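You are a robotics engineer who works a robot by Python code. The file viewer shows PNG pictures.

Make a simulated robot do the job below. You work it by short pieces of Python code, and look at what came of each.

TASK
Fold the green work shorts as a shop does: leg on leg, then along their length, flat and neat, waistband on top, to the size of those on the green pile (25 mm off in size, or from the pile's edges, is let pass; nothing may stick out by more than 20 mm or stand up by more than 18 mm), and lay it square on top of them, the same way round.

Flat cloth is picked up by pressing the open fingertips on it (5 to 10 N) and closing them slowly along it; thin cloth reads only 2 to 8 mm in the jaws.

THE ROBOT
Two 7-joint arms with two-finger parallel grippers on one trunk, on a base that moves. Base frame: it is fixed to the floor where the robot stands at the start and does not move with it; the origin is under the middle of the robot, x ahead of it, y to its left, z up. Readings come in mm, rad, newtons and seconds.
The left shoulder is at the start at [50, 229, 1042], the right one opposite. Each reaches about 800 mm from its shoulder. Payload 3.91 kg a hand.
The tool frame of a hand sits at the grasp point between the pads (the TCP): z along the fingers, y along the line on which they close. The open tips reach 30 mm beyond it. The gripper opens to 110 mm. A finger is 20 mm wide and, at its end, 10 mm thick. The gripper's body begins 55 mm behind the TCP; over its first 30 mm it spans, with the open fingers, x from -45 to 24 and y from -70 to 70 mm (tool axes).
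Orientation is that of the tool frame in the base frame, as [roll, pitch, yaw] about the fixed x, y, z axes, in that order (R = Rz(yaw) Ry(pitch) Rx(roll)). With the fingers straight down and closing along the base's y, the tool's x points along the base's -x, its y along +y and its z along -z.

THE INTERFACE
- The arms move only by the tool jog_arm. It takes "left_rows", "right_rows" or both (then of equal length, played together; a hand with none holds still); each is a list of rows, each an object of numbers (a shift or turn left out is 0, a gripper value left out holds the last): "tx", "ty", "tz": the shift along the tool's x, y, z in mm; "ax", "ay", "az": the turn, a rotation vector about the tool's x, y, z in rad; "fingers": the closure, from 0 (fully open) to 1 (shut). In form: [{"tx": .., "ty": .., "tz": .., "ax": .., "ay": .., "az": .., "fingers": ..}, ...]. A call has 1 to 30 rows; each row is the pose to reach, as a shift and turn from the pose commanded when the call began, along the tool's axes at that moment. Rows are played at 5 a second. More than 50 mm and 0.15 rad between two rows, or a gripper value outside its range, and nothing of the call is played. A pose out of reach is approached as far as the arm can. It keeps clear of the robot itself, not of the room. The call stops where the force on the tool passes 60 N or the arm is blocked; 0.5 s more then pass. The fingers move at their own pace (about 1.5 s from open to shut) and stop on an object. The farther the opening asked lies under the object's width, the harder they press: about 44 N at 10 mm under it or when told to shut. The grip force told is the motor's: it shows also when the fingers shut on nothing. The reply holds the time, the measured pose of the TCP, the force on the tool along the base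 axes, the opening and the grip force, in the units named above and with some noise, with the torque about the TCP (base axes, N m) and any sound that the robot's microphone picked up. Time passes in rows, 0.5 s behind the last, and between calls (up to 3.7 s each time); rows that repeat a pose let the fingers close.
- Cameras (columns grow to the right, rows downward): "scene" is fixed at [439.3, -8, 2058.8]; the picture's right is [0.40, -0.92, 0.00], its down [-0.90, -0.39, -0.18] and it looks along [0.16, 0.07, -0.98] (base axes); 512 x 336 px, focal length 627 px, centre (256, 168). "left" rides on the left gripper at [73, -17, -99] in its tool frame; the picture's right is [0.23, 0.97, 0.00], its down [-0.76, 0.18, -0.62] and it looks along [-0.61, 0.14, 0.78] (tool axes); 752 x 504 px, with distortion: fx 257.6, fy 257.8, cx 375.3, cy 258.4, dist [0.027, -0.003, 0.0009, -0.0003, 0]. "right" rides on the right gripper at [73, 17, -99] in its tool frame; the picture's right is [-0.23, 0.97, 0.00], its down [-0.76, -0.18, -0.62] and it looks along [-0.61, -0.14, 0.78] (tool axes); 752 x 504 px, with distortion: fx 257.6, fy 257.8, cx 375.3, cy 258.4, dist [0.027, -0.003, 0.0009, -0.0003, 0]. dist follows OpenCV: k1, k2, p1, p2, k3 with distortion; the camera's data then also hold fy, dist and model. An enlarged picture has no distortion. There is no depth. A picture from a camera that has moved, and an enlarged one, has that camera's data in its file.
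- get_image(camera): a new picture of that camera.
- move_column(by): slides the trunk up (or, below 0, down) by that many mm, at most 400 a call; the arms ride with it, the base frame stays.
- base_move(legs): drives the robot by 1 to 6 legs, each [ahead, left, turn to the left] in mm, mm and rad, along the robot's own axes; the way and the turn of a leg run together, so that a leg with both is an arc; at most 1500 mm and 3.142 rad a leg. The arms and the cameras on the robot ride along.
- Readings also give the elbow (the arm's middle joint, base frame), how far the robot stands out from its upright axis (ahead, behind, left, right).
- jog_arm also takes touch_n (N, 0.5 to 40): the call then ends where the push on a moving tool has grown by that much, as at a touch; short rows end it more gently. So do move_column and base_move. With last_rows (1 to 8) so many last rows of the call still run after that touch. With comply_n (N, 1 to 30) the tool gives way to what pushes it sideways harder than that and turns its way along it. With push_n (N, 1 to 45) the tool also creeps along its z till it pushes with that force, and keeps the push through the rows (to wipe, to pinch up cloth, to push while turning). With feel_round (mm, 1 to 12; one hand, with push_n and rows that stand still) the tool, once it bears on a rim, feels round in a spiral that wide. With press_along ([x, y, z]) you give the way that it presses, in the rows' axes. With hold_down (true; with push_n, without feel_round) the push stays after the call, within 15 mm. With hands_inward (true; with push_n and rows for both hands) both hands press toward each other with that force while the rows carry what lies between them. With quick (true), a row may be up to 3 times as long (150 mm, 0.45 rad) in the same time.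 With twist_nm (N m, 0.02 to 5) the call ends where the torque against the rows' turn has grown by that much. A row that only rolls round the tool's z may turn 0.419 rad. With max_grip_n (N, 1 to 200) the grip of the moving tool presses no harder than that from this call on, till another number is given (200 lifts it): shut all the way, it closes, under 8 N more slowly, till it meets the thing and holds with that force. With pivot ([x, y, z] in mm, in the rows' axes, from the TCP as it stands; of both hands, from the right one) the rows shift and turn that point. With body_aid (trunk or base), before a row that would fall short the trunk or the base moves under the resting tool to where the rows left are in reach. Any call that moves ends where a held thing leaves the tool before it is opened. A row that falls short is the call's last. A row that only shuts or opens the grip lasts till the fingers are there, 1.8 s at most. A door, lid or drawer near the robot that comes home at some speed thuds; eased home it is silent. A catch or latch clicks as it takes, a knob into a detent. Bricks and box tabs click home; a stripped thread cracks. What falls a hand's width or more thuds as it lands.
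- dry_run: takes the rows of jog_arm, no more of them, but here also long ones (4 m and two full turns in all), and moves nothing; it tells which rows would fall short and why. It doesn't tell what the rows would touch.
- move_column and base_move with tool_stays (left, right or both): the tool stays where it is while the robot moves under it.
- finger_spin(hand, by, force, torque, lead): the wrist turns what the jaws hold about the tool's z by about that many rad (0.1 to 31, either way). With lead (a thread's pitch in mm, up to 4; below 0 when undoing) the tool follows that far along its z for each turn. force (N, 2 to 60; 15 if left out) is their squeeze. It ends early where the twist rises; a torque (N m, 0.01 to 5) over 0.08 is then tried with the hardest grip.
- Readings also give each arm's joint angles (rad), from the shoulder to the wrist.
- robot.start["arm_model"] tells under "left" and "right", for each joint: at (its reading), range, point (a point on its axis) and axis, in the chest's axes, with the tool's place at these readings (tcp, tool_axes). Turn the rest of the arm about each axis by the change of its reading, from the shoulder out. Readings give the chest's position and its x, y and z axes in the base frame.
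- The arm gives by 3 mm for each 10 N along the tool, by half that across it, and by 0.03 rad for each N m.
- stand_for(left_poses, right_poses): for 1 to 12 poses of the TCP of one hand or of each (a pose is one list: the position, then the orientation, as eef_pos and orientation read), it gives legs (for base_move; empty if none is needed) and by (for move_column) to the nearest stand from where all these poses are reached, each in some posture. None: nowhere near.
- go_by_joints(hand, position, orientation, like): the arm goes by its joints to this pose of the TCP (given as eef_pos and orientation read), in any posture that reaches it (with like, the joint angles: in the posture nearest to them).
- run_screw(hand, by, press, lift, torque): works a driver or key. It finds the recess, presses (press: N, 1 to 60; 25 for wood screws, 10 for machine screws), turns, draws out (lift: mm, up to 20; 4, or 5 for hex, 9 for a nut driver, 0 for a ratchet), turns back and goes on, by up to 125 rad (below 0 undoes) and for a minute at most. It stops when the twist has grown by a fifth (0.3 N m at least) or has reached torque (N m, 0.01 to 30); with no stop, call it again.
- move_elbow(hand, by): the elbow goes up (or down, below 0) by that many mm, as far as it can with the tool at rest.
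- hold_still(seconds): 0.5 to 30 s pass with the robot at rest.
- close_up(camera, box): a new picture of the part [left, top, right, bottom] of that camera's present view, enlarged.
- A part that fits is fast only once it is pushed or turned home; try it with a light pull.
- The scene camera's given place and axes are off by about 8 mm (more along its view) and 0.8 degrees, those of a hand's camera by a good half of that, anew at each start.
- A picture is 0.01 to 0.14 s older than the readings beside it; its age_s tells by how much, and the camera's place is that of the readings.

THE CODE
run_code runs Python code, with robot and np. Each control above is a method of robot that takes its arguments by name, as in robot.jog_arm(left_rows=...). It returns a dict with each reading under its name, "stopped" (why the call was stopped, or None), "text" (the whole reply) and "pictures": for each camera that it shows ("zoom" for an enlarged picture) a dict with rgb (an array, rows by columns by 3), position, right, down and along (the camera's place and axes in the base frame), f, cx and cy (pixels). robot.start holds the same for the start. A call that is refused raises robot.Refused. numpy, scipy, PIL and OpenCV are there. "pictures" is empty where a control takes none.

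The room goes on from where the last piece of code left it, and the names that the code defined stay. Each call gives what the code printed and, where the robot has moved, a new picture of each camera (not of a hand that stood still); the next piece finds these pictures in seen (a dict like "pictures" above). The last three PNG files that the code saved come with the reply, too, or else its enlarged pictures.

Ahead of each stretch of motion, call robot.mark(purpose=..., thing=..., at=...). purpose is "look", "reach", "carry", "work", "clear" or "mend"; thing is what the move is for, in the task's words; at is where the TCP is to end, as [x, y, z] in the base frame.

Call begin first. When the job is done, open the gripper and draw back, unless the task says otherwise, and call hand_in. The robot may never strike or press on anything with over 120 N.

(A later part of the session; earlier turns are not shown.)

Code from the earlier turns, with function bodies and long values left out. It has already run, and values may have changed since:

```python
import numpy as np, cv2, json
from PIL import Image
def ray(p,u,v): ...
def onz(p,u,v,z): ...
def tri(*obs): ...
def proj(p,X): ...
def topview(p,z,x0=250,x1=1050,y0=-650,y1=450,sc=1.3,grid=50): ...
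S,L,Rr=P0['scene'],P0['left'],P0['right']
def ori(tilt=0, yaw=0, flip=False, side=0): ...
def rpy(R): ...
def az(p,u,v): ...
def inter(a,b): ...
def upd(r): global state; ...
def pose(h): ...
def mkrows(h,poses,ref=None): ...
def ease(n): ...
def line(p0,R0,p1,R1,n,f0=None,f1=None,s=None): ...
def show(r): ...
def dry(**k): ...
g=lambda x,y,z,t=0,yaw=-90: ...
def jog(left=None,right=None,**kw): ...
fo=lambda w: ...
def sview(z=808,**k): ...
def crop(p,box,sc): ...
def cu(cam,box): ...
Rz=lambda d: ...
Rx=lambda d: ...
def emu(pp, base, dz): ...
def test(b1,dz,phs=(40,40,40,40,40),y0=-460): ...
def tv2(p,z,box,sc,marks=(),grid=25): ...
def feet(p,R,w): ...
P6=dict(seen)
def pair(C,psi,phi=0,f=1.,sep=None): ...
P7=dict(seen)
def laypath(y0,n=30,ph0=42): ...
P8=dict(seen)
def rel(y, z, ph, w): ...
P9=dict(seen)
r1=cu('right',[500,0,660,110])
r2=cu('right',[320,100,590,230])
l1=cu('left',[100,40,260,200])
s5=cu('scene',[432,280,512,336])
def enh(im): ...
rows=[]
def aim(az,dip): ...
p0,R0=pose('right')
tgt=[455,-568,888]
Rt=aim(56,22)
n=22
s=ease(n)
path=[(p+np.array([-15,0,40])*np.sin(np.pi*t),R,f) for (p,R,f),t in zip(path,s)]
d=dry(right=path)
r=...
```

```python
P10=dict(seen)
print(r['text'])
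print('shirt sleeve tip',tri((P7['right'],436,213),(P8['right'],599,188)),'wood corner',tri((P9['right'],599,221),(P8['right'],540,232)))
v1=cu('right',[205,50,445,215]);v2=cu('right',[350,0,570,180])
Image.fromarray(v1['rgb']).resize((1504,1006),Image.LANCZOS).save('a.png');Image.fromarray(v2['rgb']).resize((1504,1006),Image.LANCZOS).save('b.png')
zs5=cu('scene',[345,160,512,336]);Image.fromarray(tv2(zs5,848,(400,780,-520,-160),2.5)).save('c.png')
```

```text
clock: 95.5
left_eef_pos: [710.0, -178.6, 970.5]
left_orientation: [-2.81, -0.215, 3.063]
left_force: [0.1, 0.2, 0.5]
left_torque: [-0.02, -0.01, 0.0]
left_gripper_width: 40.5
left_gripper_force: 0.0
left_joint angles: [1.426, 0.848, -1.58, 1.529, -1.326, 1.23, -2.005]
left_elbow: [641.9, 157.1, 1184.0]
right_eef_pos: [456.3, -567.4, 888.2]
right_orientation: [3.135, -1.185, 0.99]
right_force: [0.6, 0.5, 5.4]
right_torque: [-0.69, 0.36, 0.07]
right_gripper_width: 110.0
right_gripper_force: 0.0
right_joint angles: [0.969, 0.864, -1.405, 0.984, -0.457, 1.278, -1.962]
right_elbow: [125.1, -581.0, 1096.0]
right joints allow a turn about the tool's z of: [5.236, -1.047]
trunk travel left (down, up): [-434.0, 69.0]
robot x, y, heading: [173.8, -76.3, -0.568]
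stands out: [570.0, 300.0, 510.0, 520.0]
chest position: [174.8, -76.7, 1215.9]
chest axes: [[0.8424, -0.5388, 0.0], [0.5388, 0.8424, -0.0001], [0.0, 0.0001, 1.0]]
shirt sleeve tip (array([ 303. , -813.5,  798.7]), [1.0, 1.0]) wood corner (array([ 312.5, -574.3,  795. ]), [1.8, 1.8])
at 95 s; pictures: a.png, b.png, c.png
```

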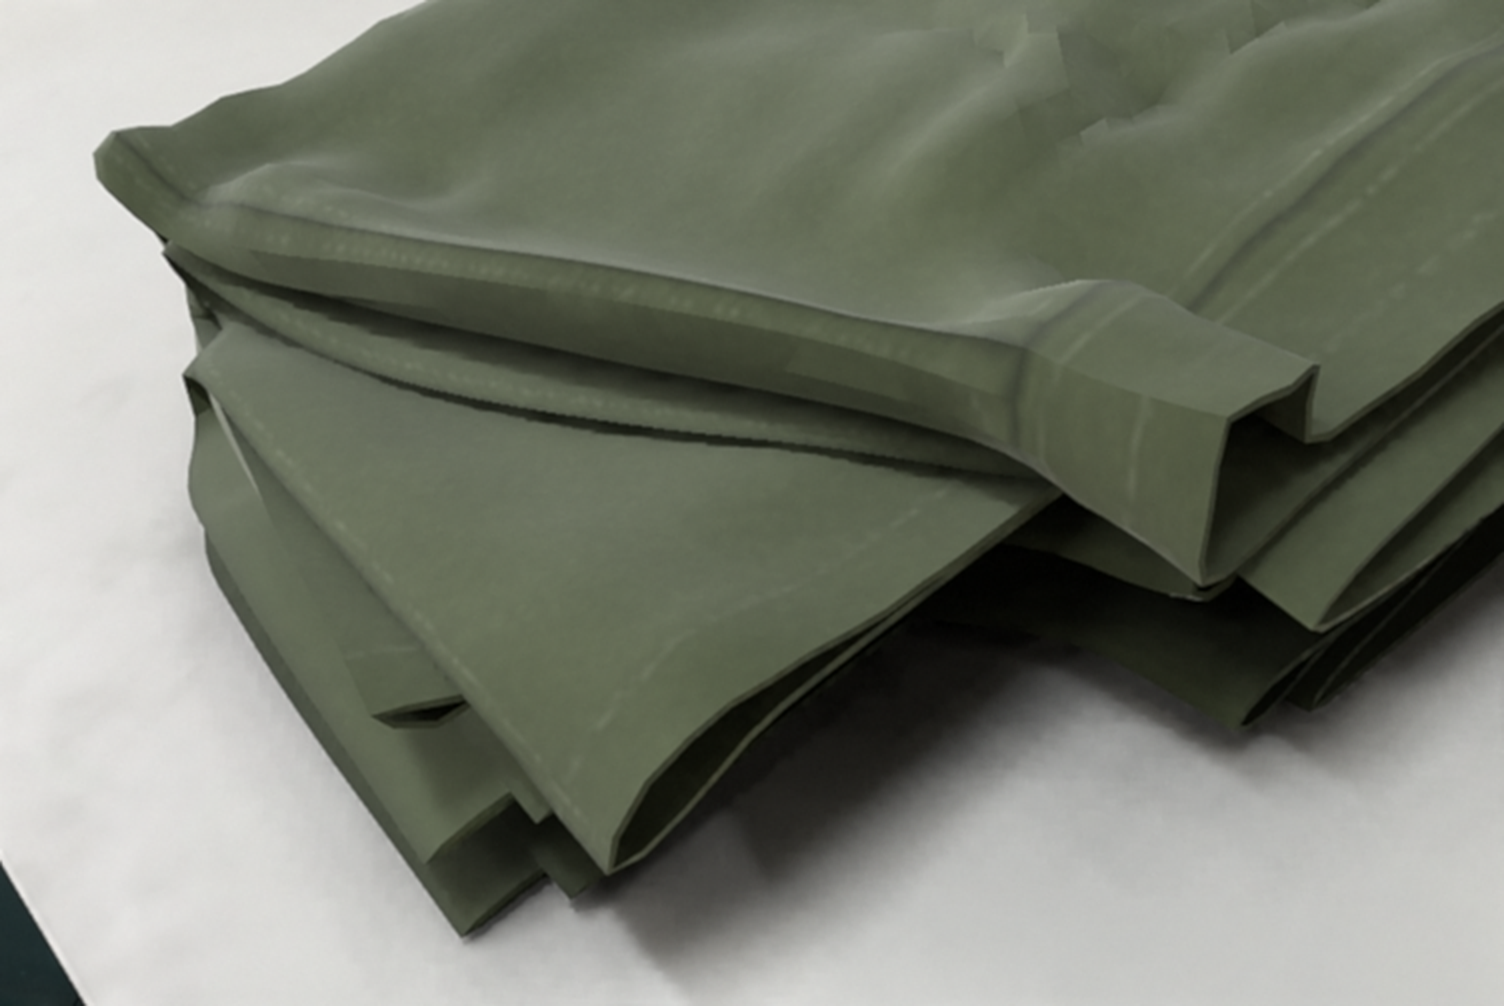

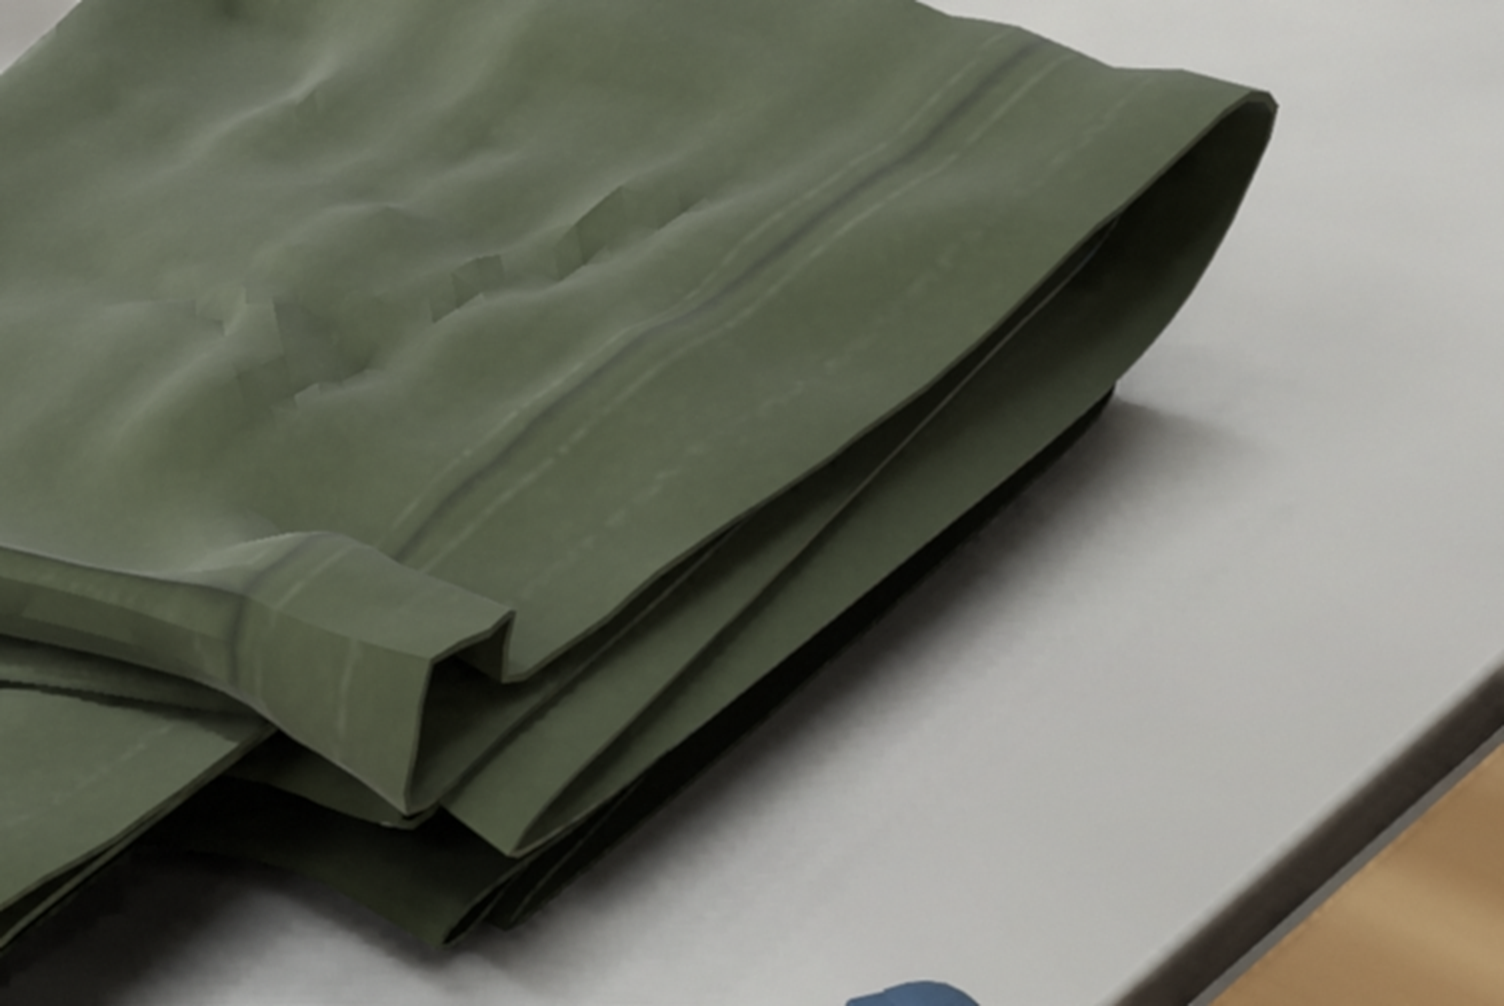

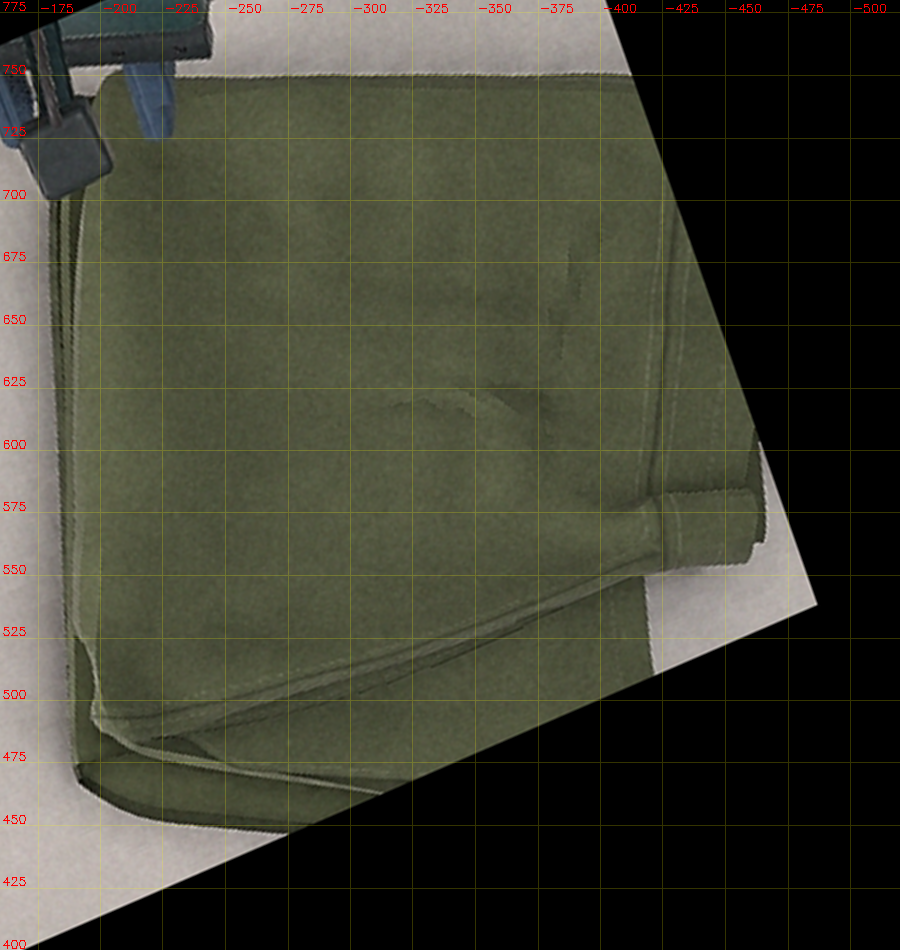

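```python
def sc(x,y,z=848): return tuple(proj(zs5,[x,y,z]))
print('lower hem corner',tri((v1,189,358),(r2,580,284)))
print('upper hem corner',tri((v1,306,434),(r2,664,210)))
print('roll seam/band junction',tri((v1,512,173),(r1,447,192)),tri((v1,512,173),(s5,350,191)))
print('roll top at band line',tri((v1,550,141),(r1,442,46)),tri((v1,550,141),(s5,360,120)))
print('roll inner top, edge',tri((v1,657,184),(s5,478,162)))
print('roll outer top, edge',tri((v1,614,208),(s5,452,242)),tri((v1,614,208),(r1,604,104)))
print('roll outer bottom',tri((v1,601,291),(s5,443,248)))
print('under waist corner',tri((v1,659,315),(s5,473,232)))
print('far corner',tri((v2,633,47),(l1,223,350)),tri((v2,638,53),(l1,243,392)))
print('far band line',tri((v2,515,18),(l1,330,415)))
print('fold near corner',tri((v1,55,68),(zs5,*sc(493,-198))),tri((v1,55,68),(r2,135,320)))
print('wrinkle',tri((v2,150,198),(zs5,*sc(622,-378))))
print('pile hem corner top item',tri((v1,214,430),(P6['left'],584,276)),'bottom item',onz(v1,232,468,804).round())
print('pile waist corner top item', onz(v1,601,297,825).round(),'bottom item',onz(v1,621,363,808).round())
for z in (830,835,840,845,850):print(z,'flat waist edge',onz(v2,375,258,z).round(),'far under edge',onz(v2,560,190,z).round())
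```

```text
lower hem corner (array([ 448.2, -385.7,  841.7]), [0.2, 0.2])
upper hem corner (array([ 461.1, -433.9,  831.4]), [1.4, 1.4])
roll seam/band junction (array([ 553.3, -427. ,  858.4]), [0.3, 0.3]) (array([ 557.2, -422.9,  855.6]), [1.7, 1.7])
roll top at band line (array([ 573.8, -421.4,  856.6]), [2.0, 2.0]) (array([ 577.7, -418.1,  853.9]), [3.3, 3.3])
roll inner top, edge (array([ 582.3, -458.3,  850.7]), [1.5, 1.5])
roll outer top, edge (array([ 559.5, -460. ,  854.6]), [2.9, 2.9]) (array([ 560.5, -463.4,  857.1]), [0.1, 0.1])
roll outer bottom (array([ 554.3, -462.9,  835. ]), [1.8, 1.8])
under waist corner (array([ 564.7, -474.3,  824.5]), [0.8, 0.8])
far corner (array([ 731.8, -474.5,  860.3]), [0.7, 0.7]) (array([ 743.9, -471.9,  855.7]), [2.9, 2.9])
far band line (array([ 739.6, -427. ,  861.7]), [3.6, 3.6])
fold near corner (array([ 489. , -195.6,  860.9]), [3.5, 3.5]) (array([ 489.7, -203.5,  861.7]), [5.3, 5.3])
wrinkle (array([ 614.9, -373.7,  849.1]), [7.7, 7.7])
pile hem corner top item (array([ 440.6, -388.9,  817.9]), [0.5, 0.5]) bottom item [ 437. -392.  804.]
pile waist corner top item [ 558. -454.  825.] bottom item [ 554. -466.  808.]
830 flat waist edge [ 644. -449.  830.] far under edge [ 706. -476.  830.]
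835 flat waist edge [ 638. -455.  835.] far under edge [ 698. -481.  835.]
840 flat waist edge [ 632. -460.  840.] far under edge [ 689. -486.  840.]
845 flat waist edge [ 625. -466.  845.] far under edge [ 681. -490.  845.]
850 flat waist edge [ 619. -471.  850.] far under edge [ 673. -495.  850.]
at 95 s; pictures: none, as the robot has not moved
```

```python
v3=cu('right',[205,0,365,107]);Image.fromarray(v3['rgb']).save('a.png')
im=v3['rgb'].astype(int);m=(im.sum(2)<480)
for u in range(100,620,60):
    col=np.where(m[:,u])[0]
    if len(col)==0 or col[0]==0: continue
    v=col[0];o,d=ray(v3,u,v)
    # circle in the y-z plane, apex at y=-195, resting on z=830, tangent to this ray
    n=np.array([-d[2],d[1]]);n/=np.linalg.norm(n)
    rs=np.linspace(5,30,251);e=[abs(n@(o[1:]-np.array([-195-q,830+q]))-q) for q in rs];q=rs[int(np.argmin(e))]
    print(u,v,onz(v3,u,v,855).round(),'loop top',round(830+2*q,1))
print('inner apex',tri((v1,85,123),(zs5,*sc(480,-228))))
```

```text
160 4 [619.  62. 855.] loop top 890.0
280 245 [ 549. -198.  855.] loop top 857.8
340 220 [ 567. -205.  855.] loop top 855.4
400 182 [ 588. -203.  855.] loop top 855.8
460 143 [ 610. -202.  855.] loop top 856.4
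520 99 [ 635. -197.  855.] loop top 858.2
580 8 [ 681. -160.  855.] loop top 870.2
inner apex (array([ 479.8, -227.5,  850.8]), [0.2, 0.2])
at 95 s; pictures: a.png
```

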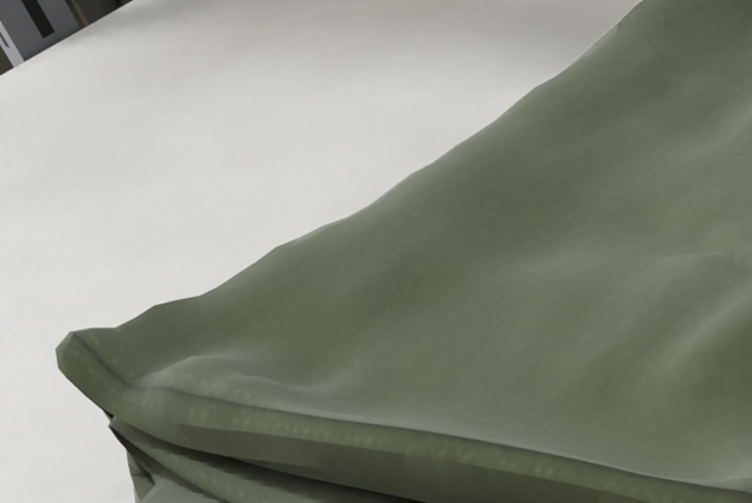

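```python
p0,R0=pose('right');RV=ori(0,-95);n=16;s=ease(n)
path=line(p0,R0,[487,-368,893],RV,n,0,1.)
path=[(p+np.array([0,0,35])*np.sin(np.pi*t),R,f) for (p,R,f),t in zip(path,s)]
d=dry(right=path);print(d)
if d.startswith('every'):
    robot.mark(purpose='mend',thing='inner leg of the green work shorts (hem peeks out)',at=[487,-368,862])
    r=jog(right=path)
    P11=dict(seen)
```

```text
every row is in reach
stopped: None
left [709.9, -178.7, 970.6] [-2.81, -0.215, 3.063] F [0.1, 0.4, 0.5] w 40.5 0.1 elbow [641.8, 157.1, 1183.0] q [1.429, 0.848, -1.58, 1.529, -1.325, 1.232, -2.005]
right [487.4, -368.9, 893.2] [3.141, -0.004, 1.475] F [0.0, 0.0, 0.4] w 0.0 34.1 elbow [276.9, -546.9, 1205.2] q [1.567, 0.426, -1.991, 1.751, -1.653, 1.154, -0.702]
base [173.8, -76.3, -0.568] chest [174.6, -76.6, 1214.7] t 99.2
at 99 s; pictures: scene, right
```

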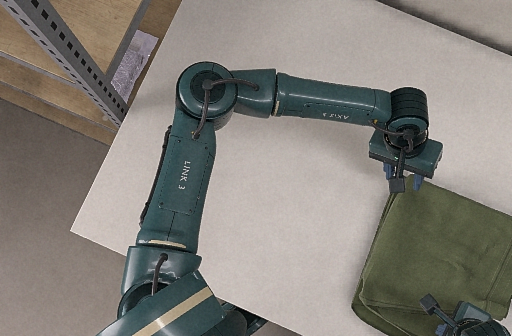

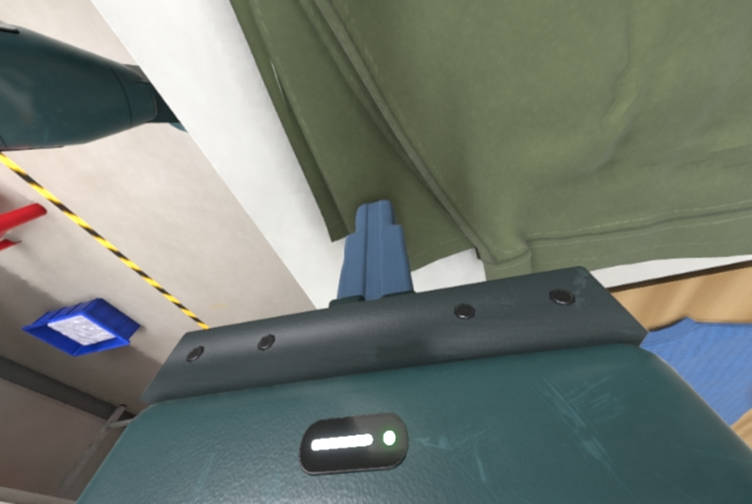

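```python
r=jog(right=[([487,-368,z],RV,1.) for z in (884,877,872,868,865,862,859,856,853,850)],touch_n=3)
P12=dict(seen)
Image.fromarray(tv2(P12['right'],838,(400,720,-500,-260),3)).save('a.png')
```

```text
stopped: stopped in row 8 (right hand): the force on the tool changed by as much as was asked; the commanded pose now lies on the row's line, as far along as the tool got
left [709.9, -178.6, 970.5] [-2.81, -0.215, 3.063] F [0.1, 0.3, 0.4] w 40.5 0.2 elbow [641.8, 157.1, 1183.0] q [1.428, 0.848, -1.58, 1.529, -1.325, 1.234, -2.005]
right [487.4, -367.6, 864.1] [-3.141, -0.002, 1.485] F [0.0, 0.3, 1.6] w 0.0 34.8 elbow [282.2, -542.0, 1187.9] q [1.51, 0.403, -2.014, 1.705, -1.7, 1.115, -0.709]
base [173.8, -76.3, -0.568] chest [174.6, -76.5, 1214.6] t 101.4
at 101 s; pictures: scene, right, a.png
```

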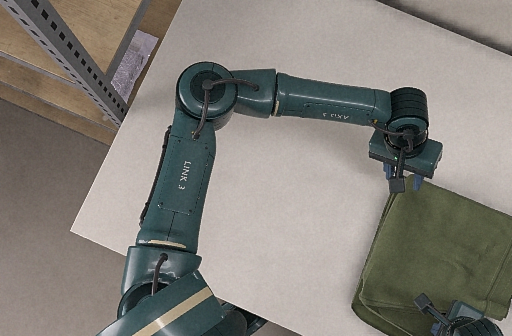

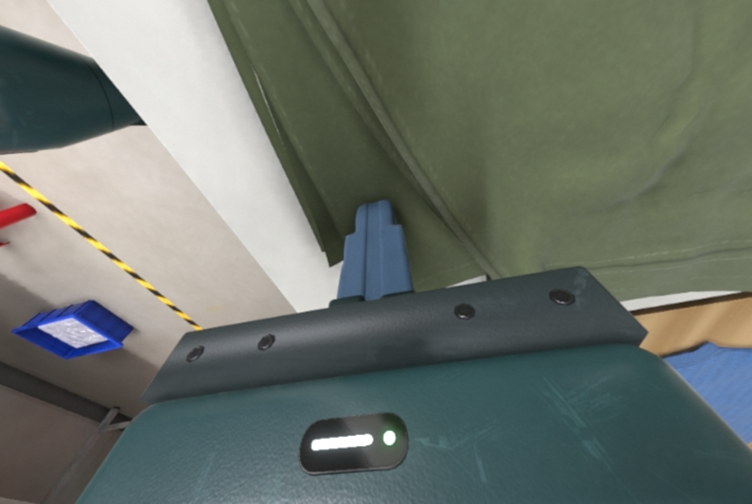

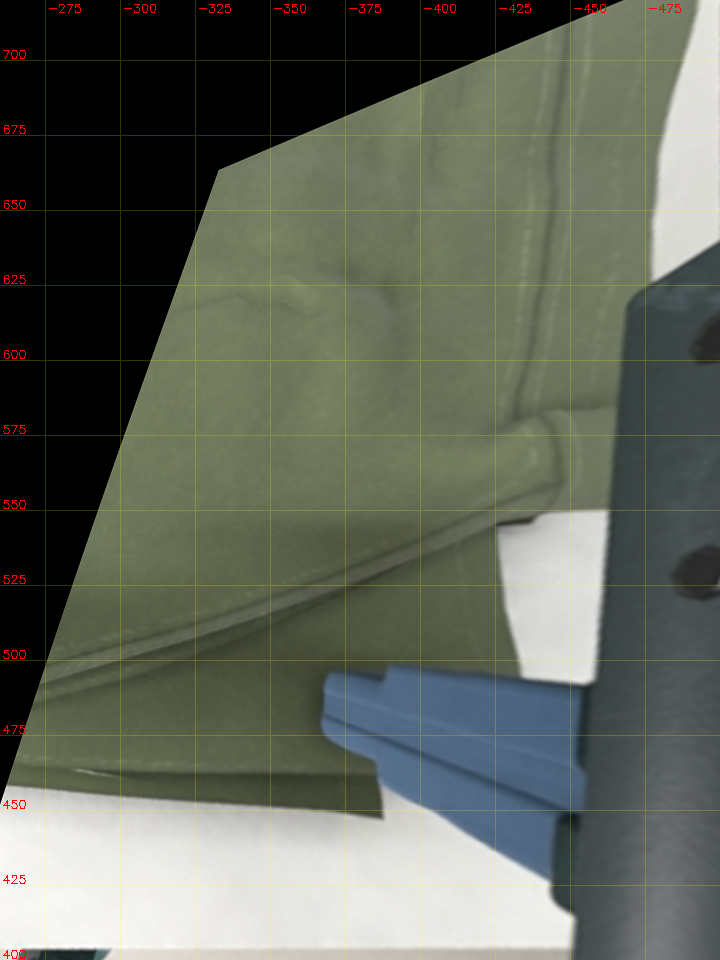

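```python
zsA=cu('scene',[345,160,512,336])
p0,R0=pose('right')
r=jog(right=[(p0+[0,dy,0],R0,1.) for dy in (0,2,4,6,8,10)],push_n=3)
P13={'right':r['pictures']['right']} if 'right' in r['pictures'] else {'right':robot.get_image(camera='right')['pictures']['right']}
zsB=cu('scene',[345,160,512,336])
Image.fromarray(np.hstack([tv2(p,838,(420,700,-480,-260),3) for p in(P12['right'],P13['right'])])).save('a.png')
Image.fromarray(np.hstack([tv2(p,848,(420,770,-440,-160),2.6) for p in(zsA,zsB)])).save('b.png')
```

```text
stopped: None
left [709.9, -178.7, 970.5] [-2.81, -0.215, 3.063] F [0.2, 0.3, 0.5] w 40.5 0.0 elbow [641.8, 157.1, 1183.0] q [1.428, 0.848, -1.58, 1.529, -1.325, 1.234, -2.005]
right [487.0, -357.5, 861.7] [-3.141, -0.002, 1.484] F [0.3, -0.9, 1.7] w 0.0 34.0 elbow [286.9, -538.1, 1186.0] q [1.501, 0.382, -2.014, 1.71, -1.71, 1.117, -0.679]
base [173.8, -76.3, -0.568] chest [174.6, -76.6, 1214.7] t 103.1
at 103 s; pictures: scene, right, a.png, b.png
```

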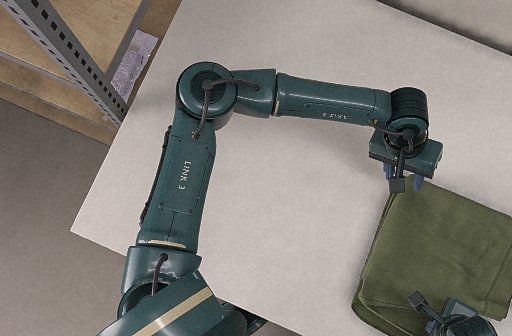

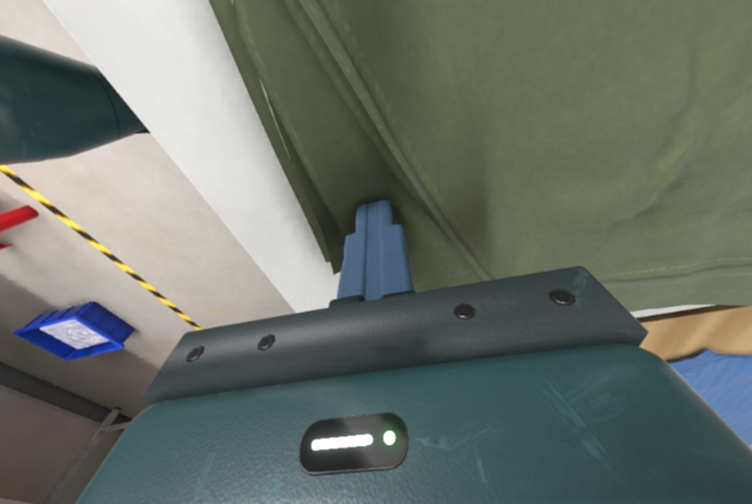

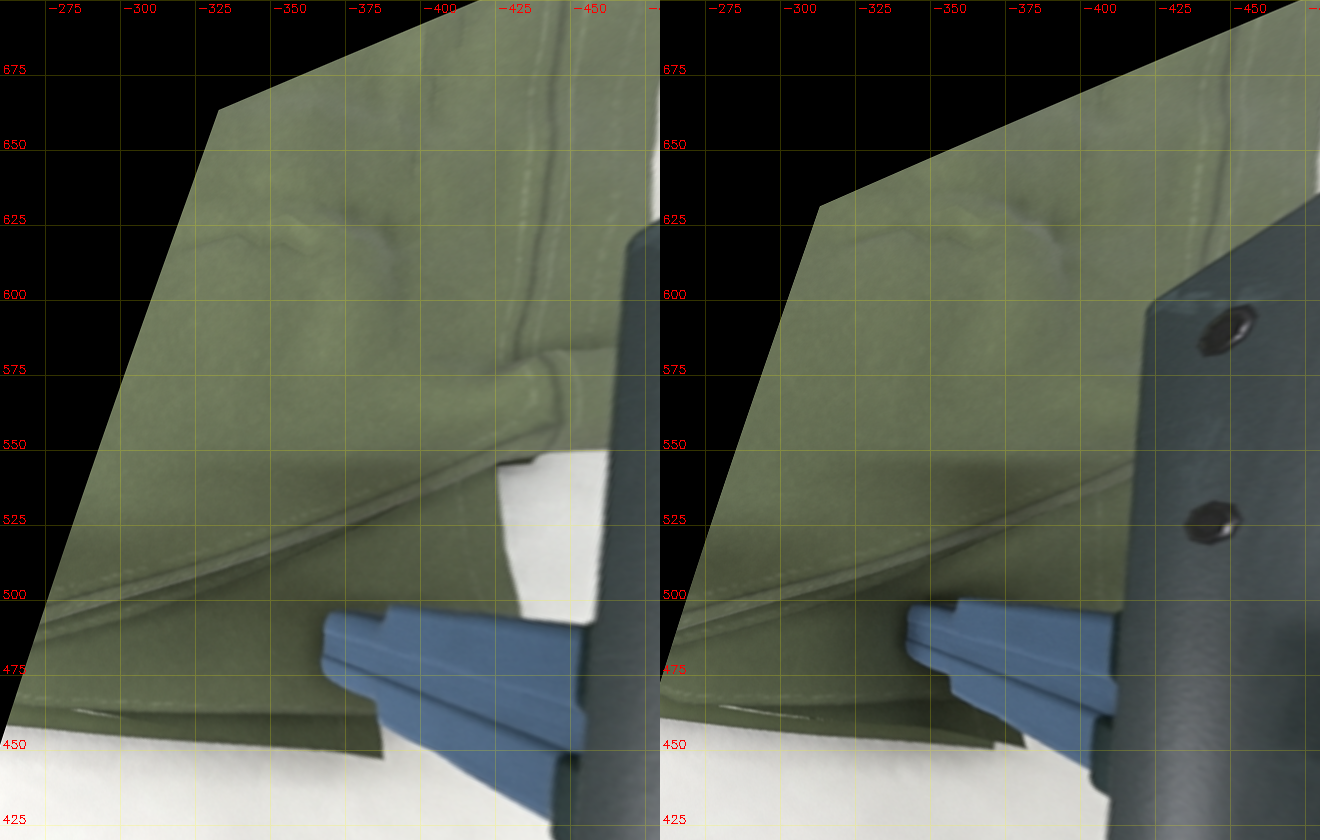

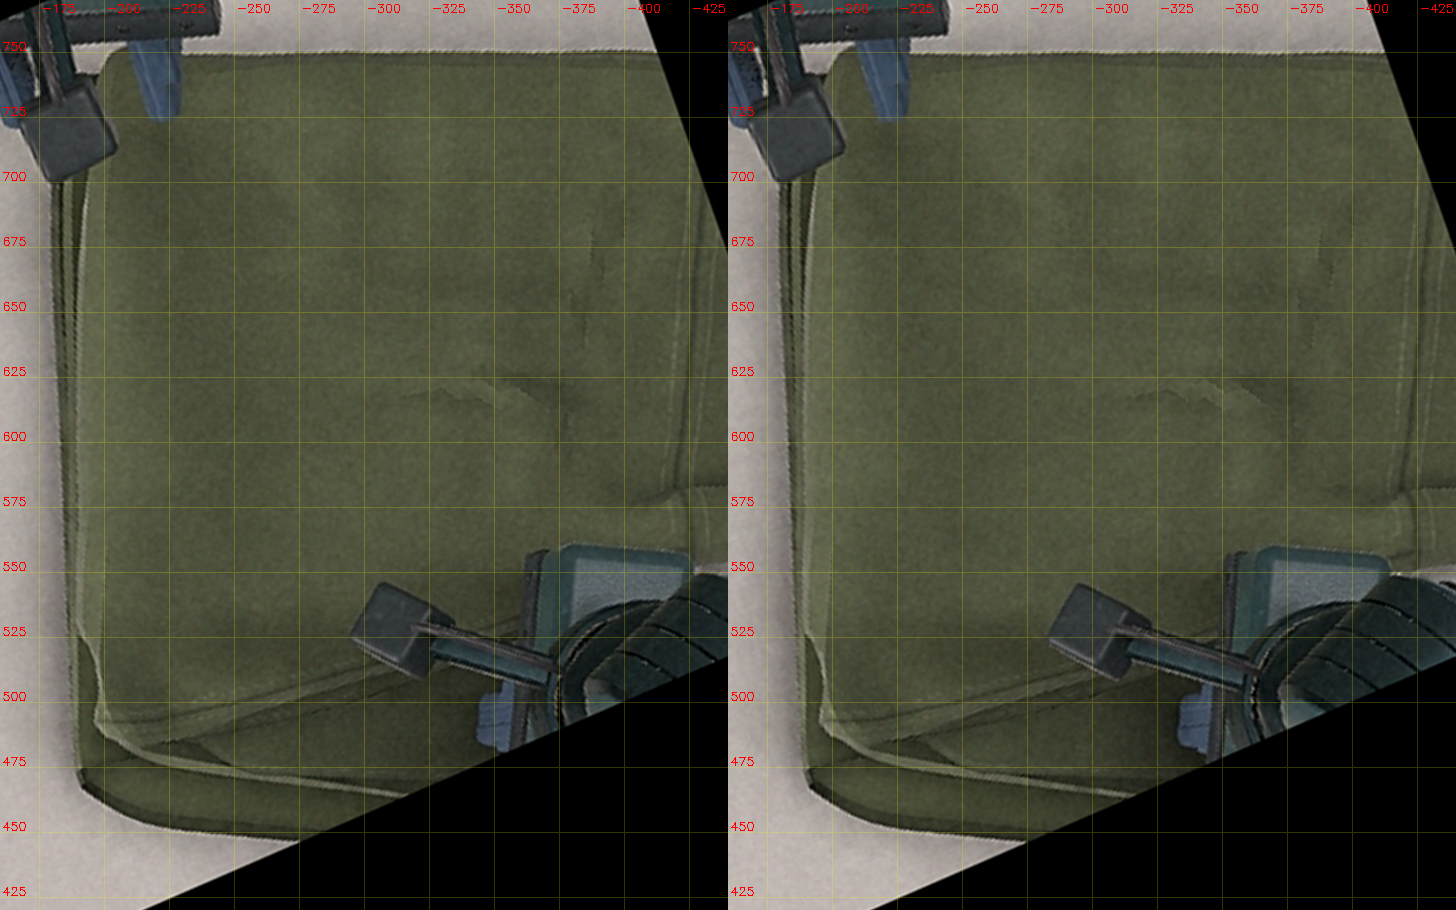

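```python
p0,R0=pose('right')
r=jog(right=[(p0+[0,dy,0],R0,1.) for dy in (2,4,6,8,10,11)],push_n=2.5)
p0,R0=pose('right')
robot.mark(purpose='clear',thing='inner leg of the green work shorts',at=[487,-335,915])
r=jog(right=[(p0+d,R0,1.) for d in ([0,0,6],[0,0,18],[0,3,34],[0,8,48],[0,12,54])])
P14={'right':robot.get_image(camera='right')['pictures']['right']}
zsC=cu('scene',[345,160,512,336])
Image.fromarray(np.hstack([tv2(p,838,(420,700,-480,-240),3) for p in(P11['right'],P14['right'])])).save('a.png')
Image.fromarray(np.hstack([tv2(p,848,(420,770,-440,-160),2.6) for p in(zsA,zsC)])).save('b.png')
w=cu('right',[200,0,520,280]);Image.fromarray(w['rgb']).resize((1504,1006),Image.LANCZOS).save('c.png')
```

```text
stopped: None
left [709.9, -178.7, 970.5] [-2.81, -0.215, 3.063] F [0.2, 0.3, 0.4] w 40.5 0.1 elbow [641.8, 157.1, 1183.0] q [1.428, 0.848, -1.58, 1.529, -1.325, 1.232, -2.005]
right [487.0, -346.8, 860.4] [-3.141, -0.002, 1.485] F [0.0, -1.3, 1.9] w 0.0 33.6 elbow [292.0, -533.1, 1184.1] q [1.496, 0.36, -2.012, 1.716, -1.721, 1.121, -0.648]
base [173.8, -76.3, -0.568] chest [174.6, -76.6, 1214.7] t 104.6
stopped: None
left [710.0, -178.6, 970.5] [-2.81, -0.215, 3.063] F [0.0, 0.4, 0.4] w 40.5 0.1 elbow [641.8, 157.1, 1183.0] q [1.428, 0.848, -1.58, 1.529, -1.325, 1.234, -2.005]
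right [487.0, -333.9, 914.0] [-3.135, 0.002, 1.485] F [0.0, -0.1, 0.1] w 0.0 34.1 elbow [292.8, -535.2, 1211.8] q [1.587, 0.365, -1.946, 1.794, -1.637, 1.213, -0.616]
base [173.8, -76.3, -0.568] chest [174.7, -76.6, 1214.7] t 106.0
at 106 s; pictures: scene, right, a.png, b.png, c.png
```

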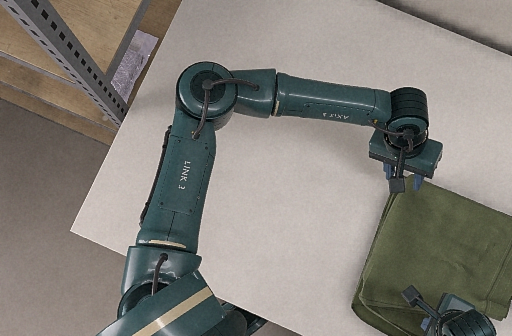

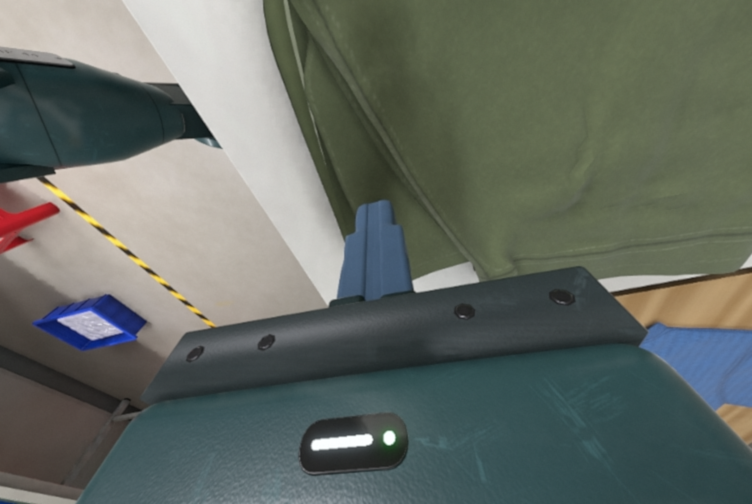

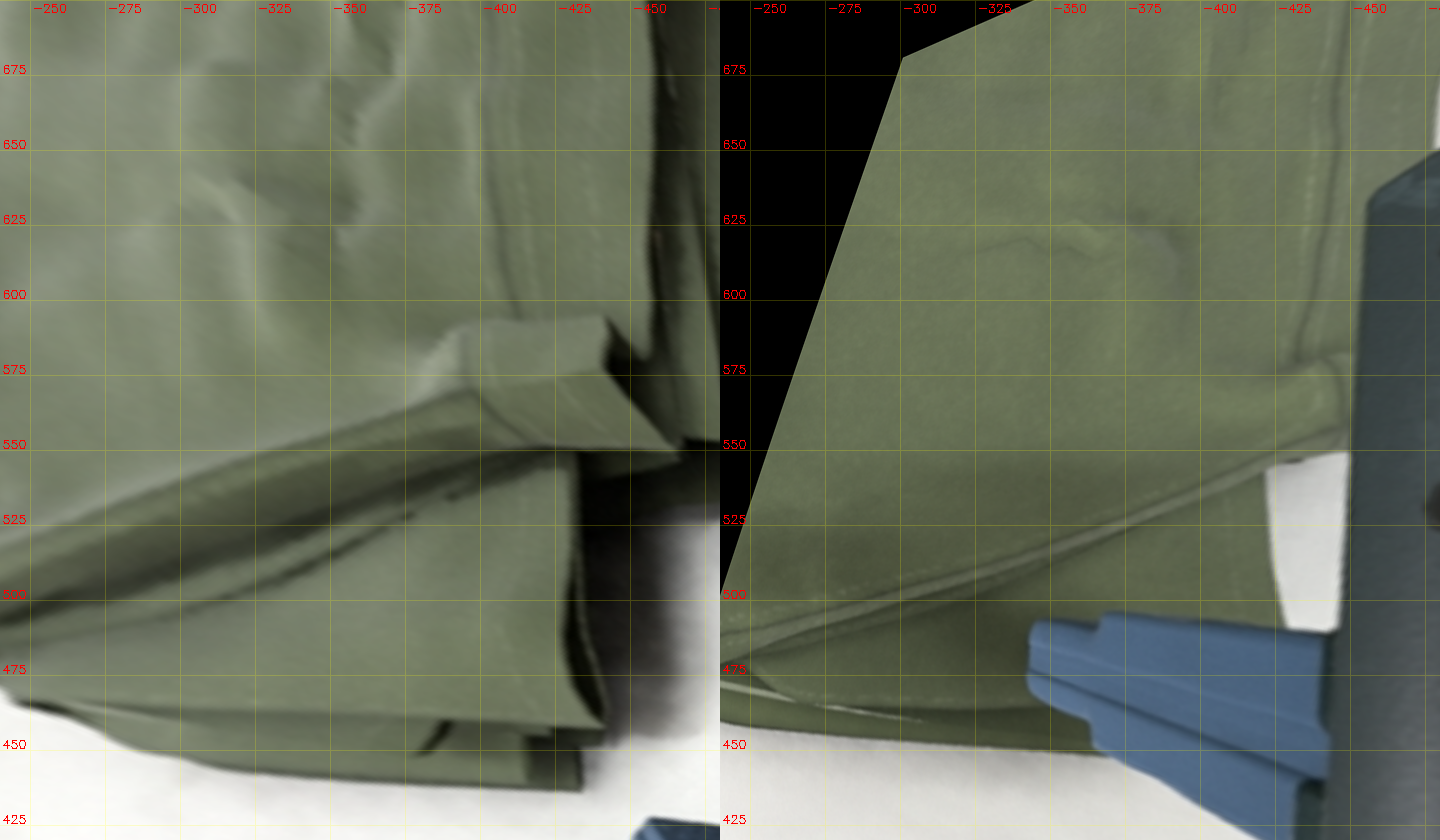

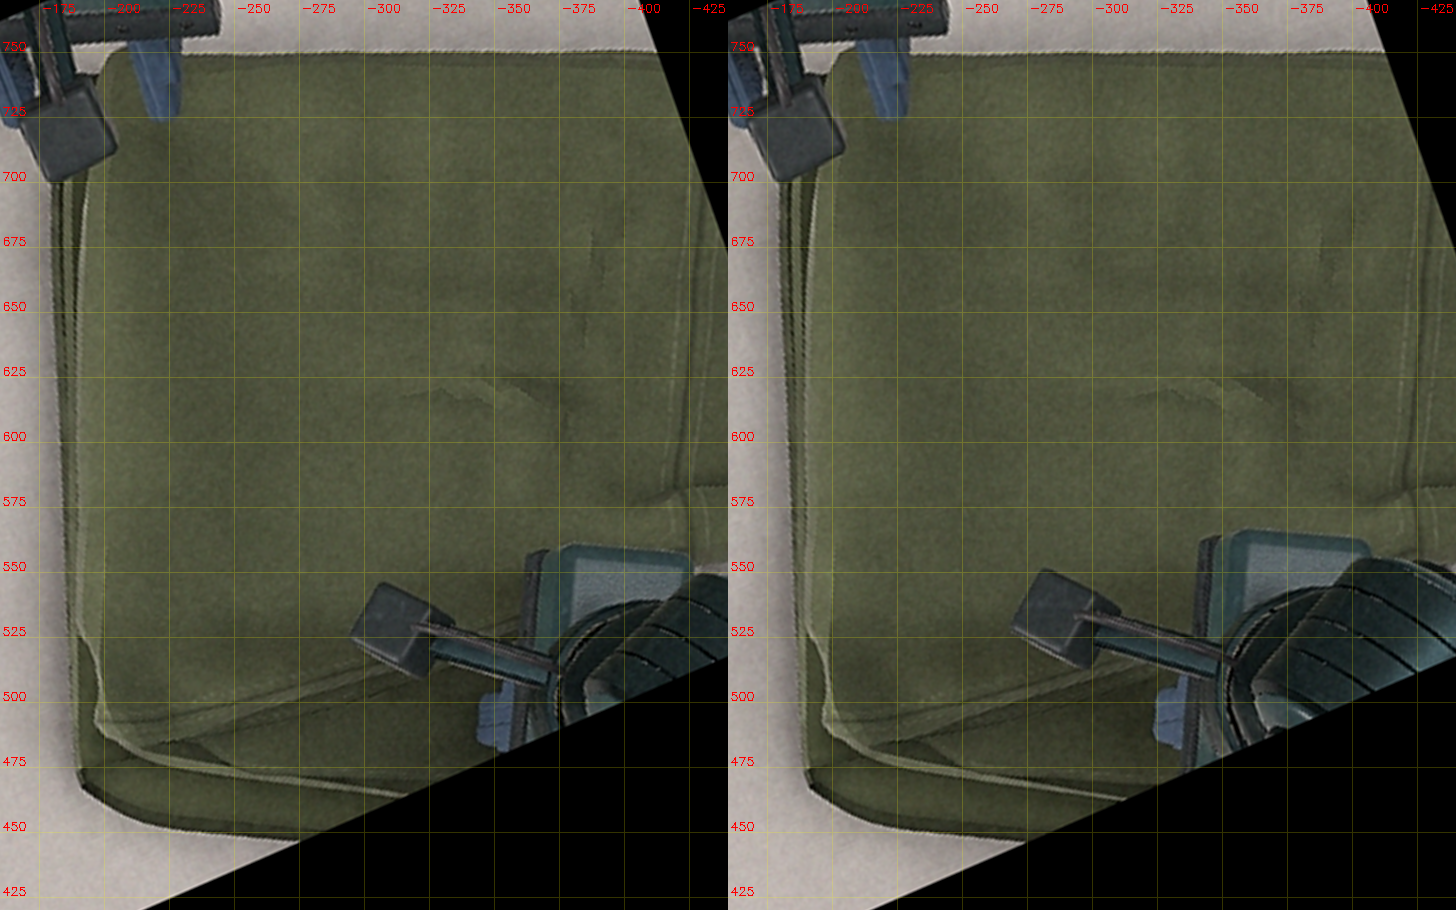

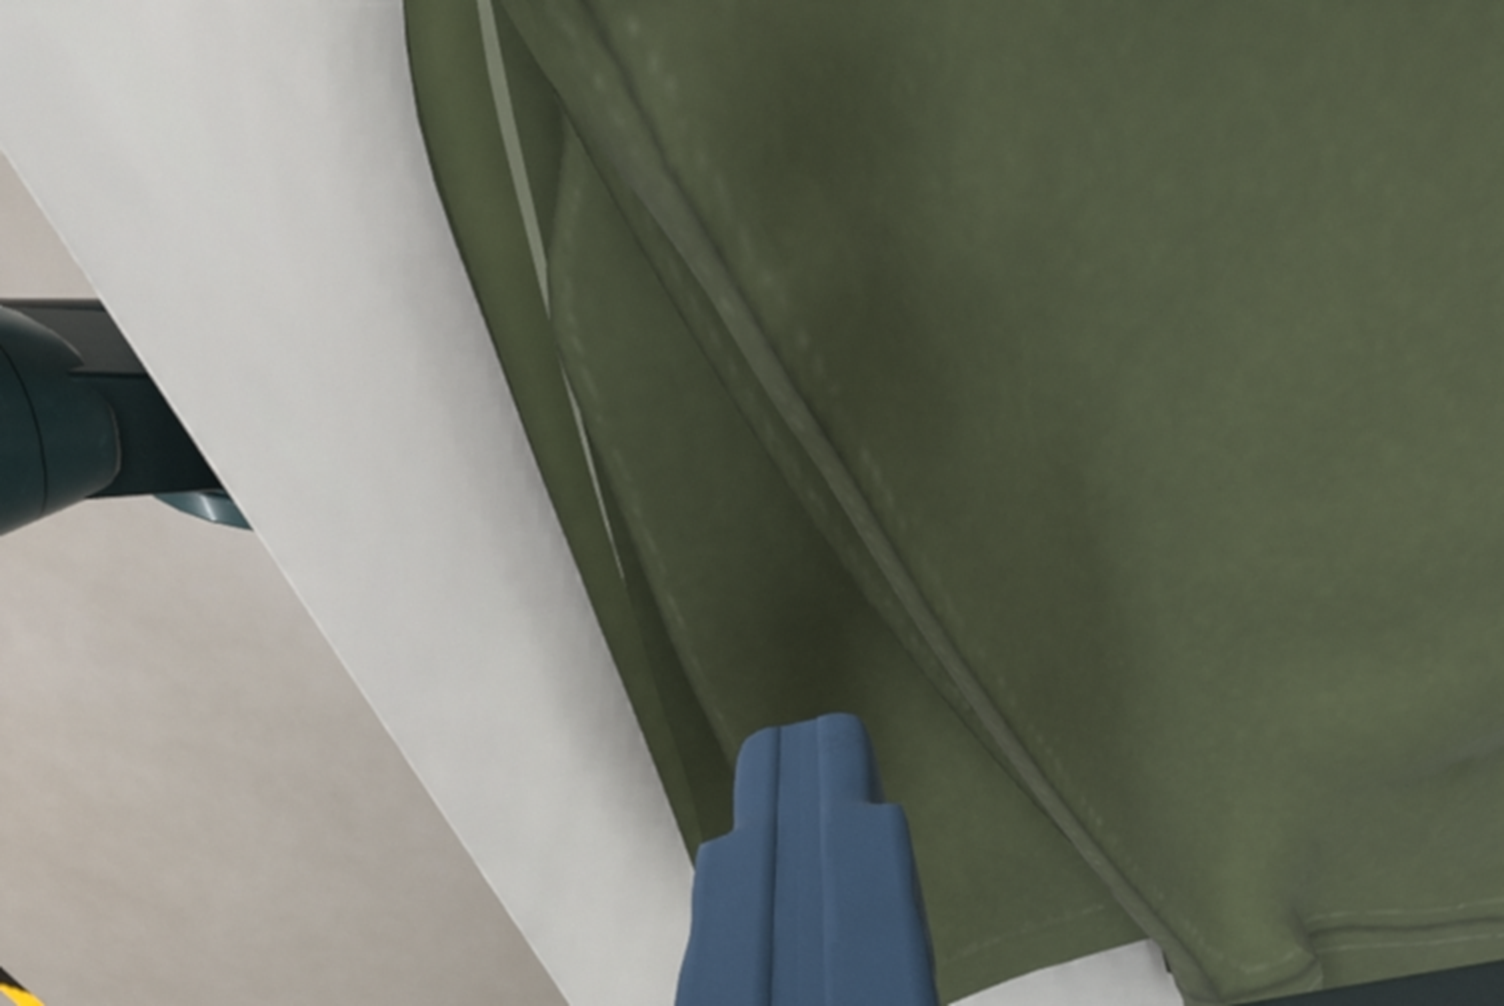

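```python
robot.mark(purpose='work',thing='fold of the green work shorts (press the turned-up corner flat)',at=[492,-209,866])
p0,R0=pose('right');RV2=ori(0,-90)
path=line(p0,R0,[492,-210,908],RV2,8,1.,1.)
d=dry(right=path+[(np.array([492,-210,860]),RV2,1.)]);print(d)
if d.startswith('every'):
    r=jog(right=path)
    P15={'right':robot.get_image(camera='right')['pictures']['right']}
    h1=cu('right',[280,100,480,240]);Image.fromarray(h1['rgb']).save('a.png')
```

```text
every row is in reach
stopped: None
left [710.0, -178.6, 970.5] [-2.81, -0.215, 3.063] F [0.2, 0.4, 0.4] w 40.5 0.1 elbow [641.8, 157.1, 1183.0] q [1.429, 0.848, -1.58, 1.529, -1.325, 1.234, -2.005]
right [491.9, -209.6, 907.8] [3.14, 0.002, 1.574] F [0.1, 0.2, 0.3] w 0.0 33.7 elbow [357.0, -460.1, 1196.1] q [1.531, 0.045, -1.906, 1.738, -1.674, 1.248, -0.428]
base [173.7, -76.3, -0.568] chest [174.7, -76.5, 1214.7] t 108.0
at 108 s; pictures: scene, right, a.png
```

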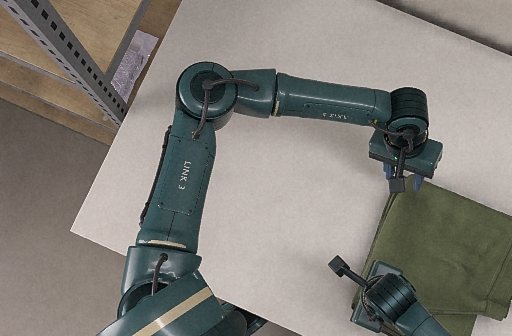

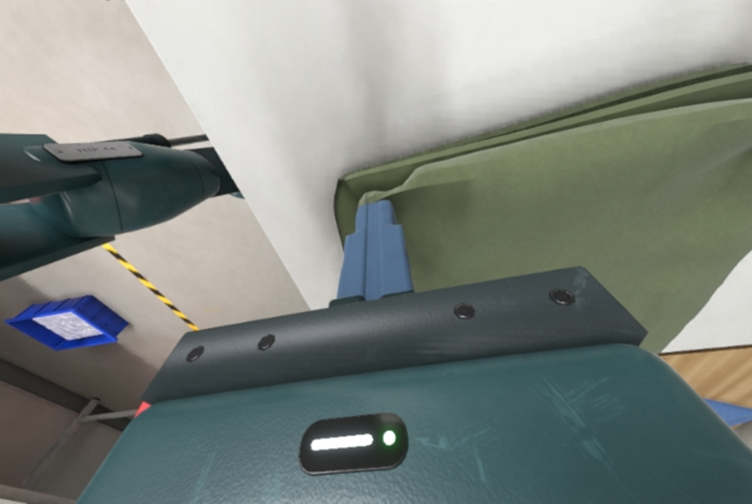

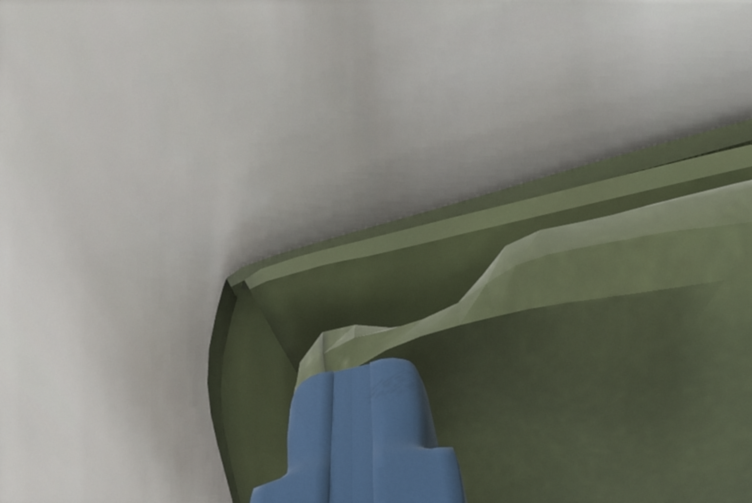

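```python
print('corner before',tri((h1,324,333),(v1,58,67)))
r=jog(right=[([493,-209,z],RV2,1.) for z in (900,893,887,882,877,873,869,866,863,860,857)],touch_n=6)
p0,R0=pose('right')
robot.mark(purpose='clear',thing='fold of the green work shorts',at=[492,-210,908])
r=jog(right=[([493,-209,p0[2]+2],RV2,1.),([493,-209,878],RV2,1.),([492,-210,893],RV2,1.),([492,-210,904],RV2,1.),([492,-210,908],RV2,1.)])
h2=cu('right',[280,100,480,240]);Image.fromarray(np.hstack([h1['rgb'],h2['rgb']])).save('a.png')
```

```text
corner before (array([ 487.6, -198.3,  861.3]), [1.1, 1.1])
stopped: None
left [709.9, -178.6, 970.5] [-2.81, -0.215, 3.063] F [0.1, 0.2, 0.3] w 40.5 0.1 elbow [641.8, 156.9, 1182.0] q [1.431, 0.848, -1.578, 1.531, -1.323, 1.236, -2.004]
right [493.1, -209.7, 858.0] [3.138, 0.002, 1.574] F [0.7, 0.0, 2.5] w 0.0 34.3 elbow [360.0, -450.1, 1168.9] q [1.456, 0.012, -1.991, 1.663, -1.74, 1.166, -0.435]
base [173.8, -76.3, -0.568] chest [174.6, -76.5, 1213.3] t 110.9
stopped: None
left [710.0, -178.6, 970.6] [-2.81, -0.215, 3.063] F [0.1, 0.3, 0.3] w 40.5 0.1 elbow [641.8, 156.9, 1182.0] q [1.431, 0.85, -1.578, 1.531, -1.323, 1.236, -2.004]
right [491.8, -209.9, 907.3] [3.141, -0.005, 1.566] F [0.1, 0.1, 0.2] w 0.0 34.0 elbow [357.0, -460.0, 1197.0] q [1.541, 0.049, -1.913, 1.742, -1.66, 1.232, -0.422]
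base [173.8, -76.3, -0.568] chest [174.6, -76.6, 1213.3] t 112.2
at 112 s; pictures: scene, a.png
```

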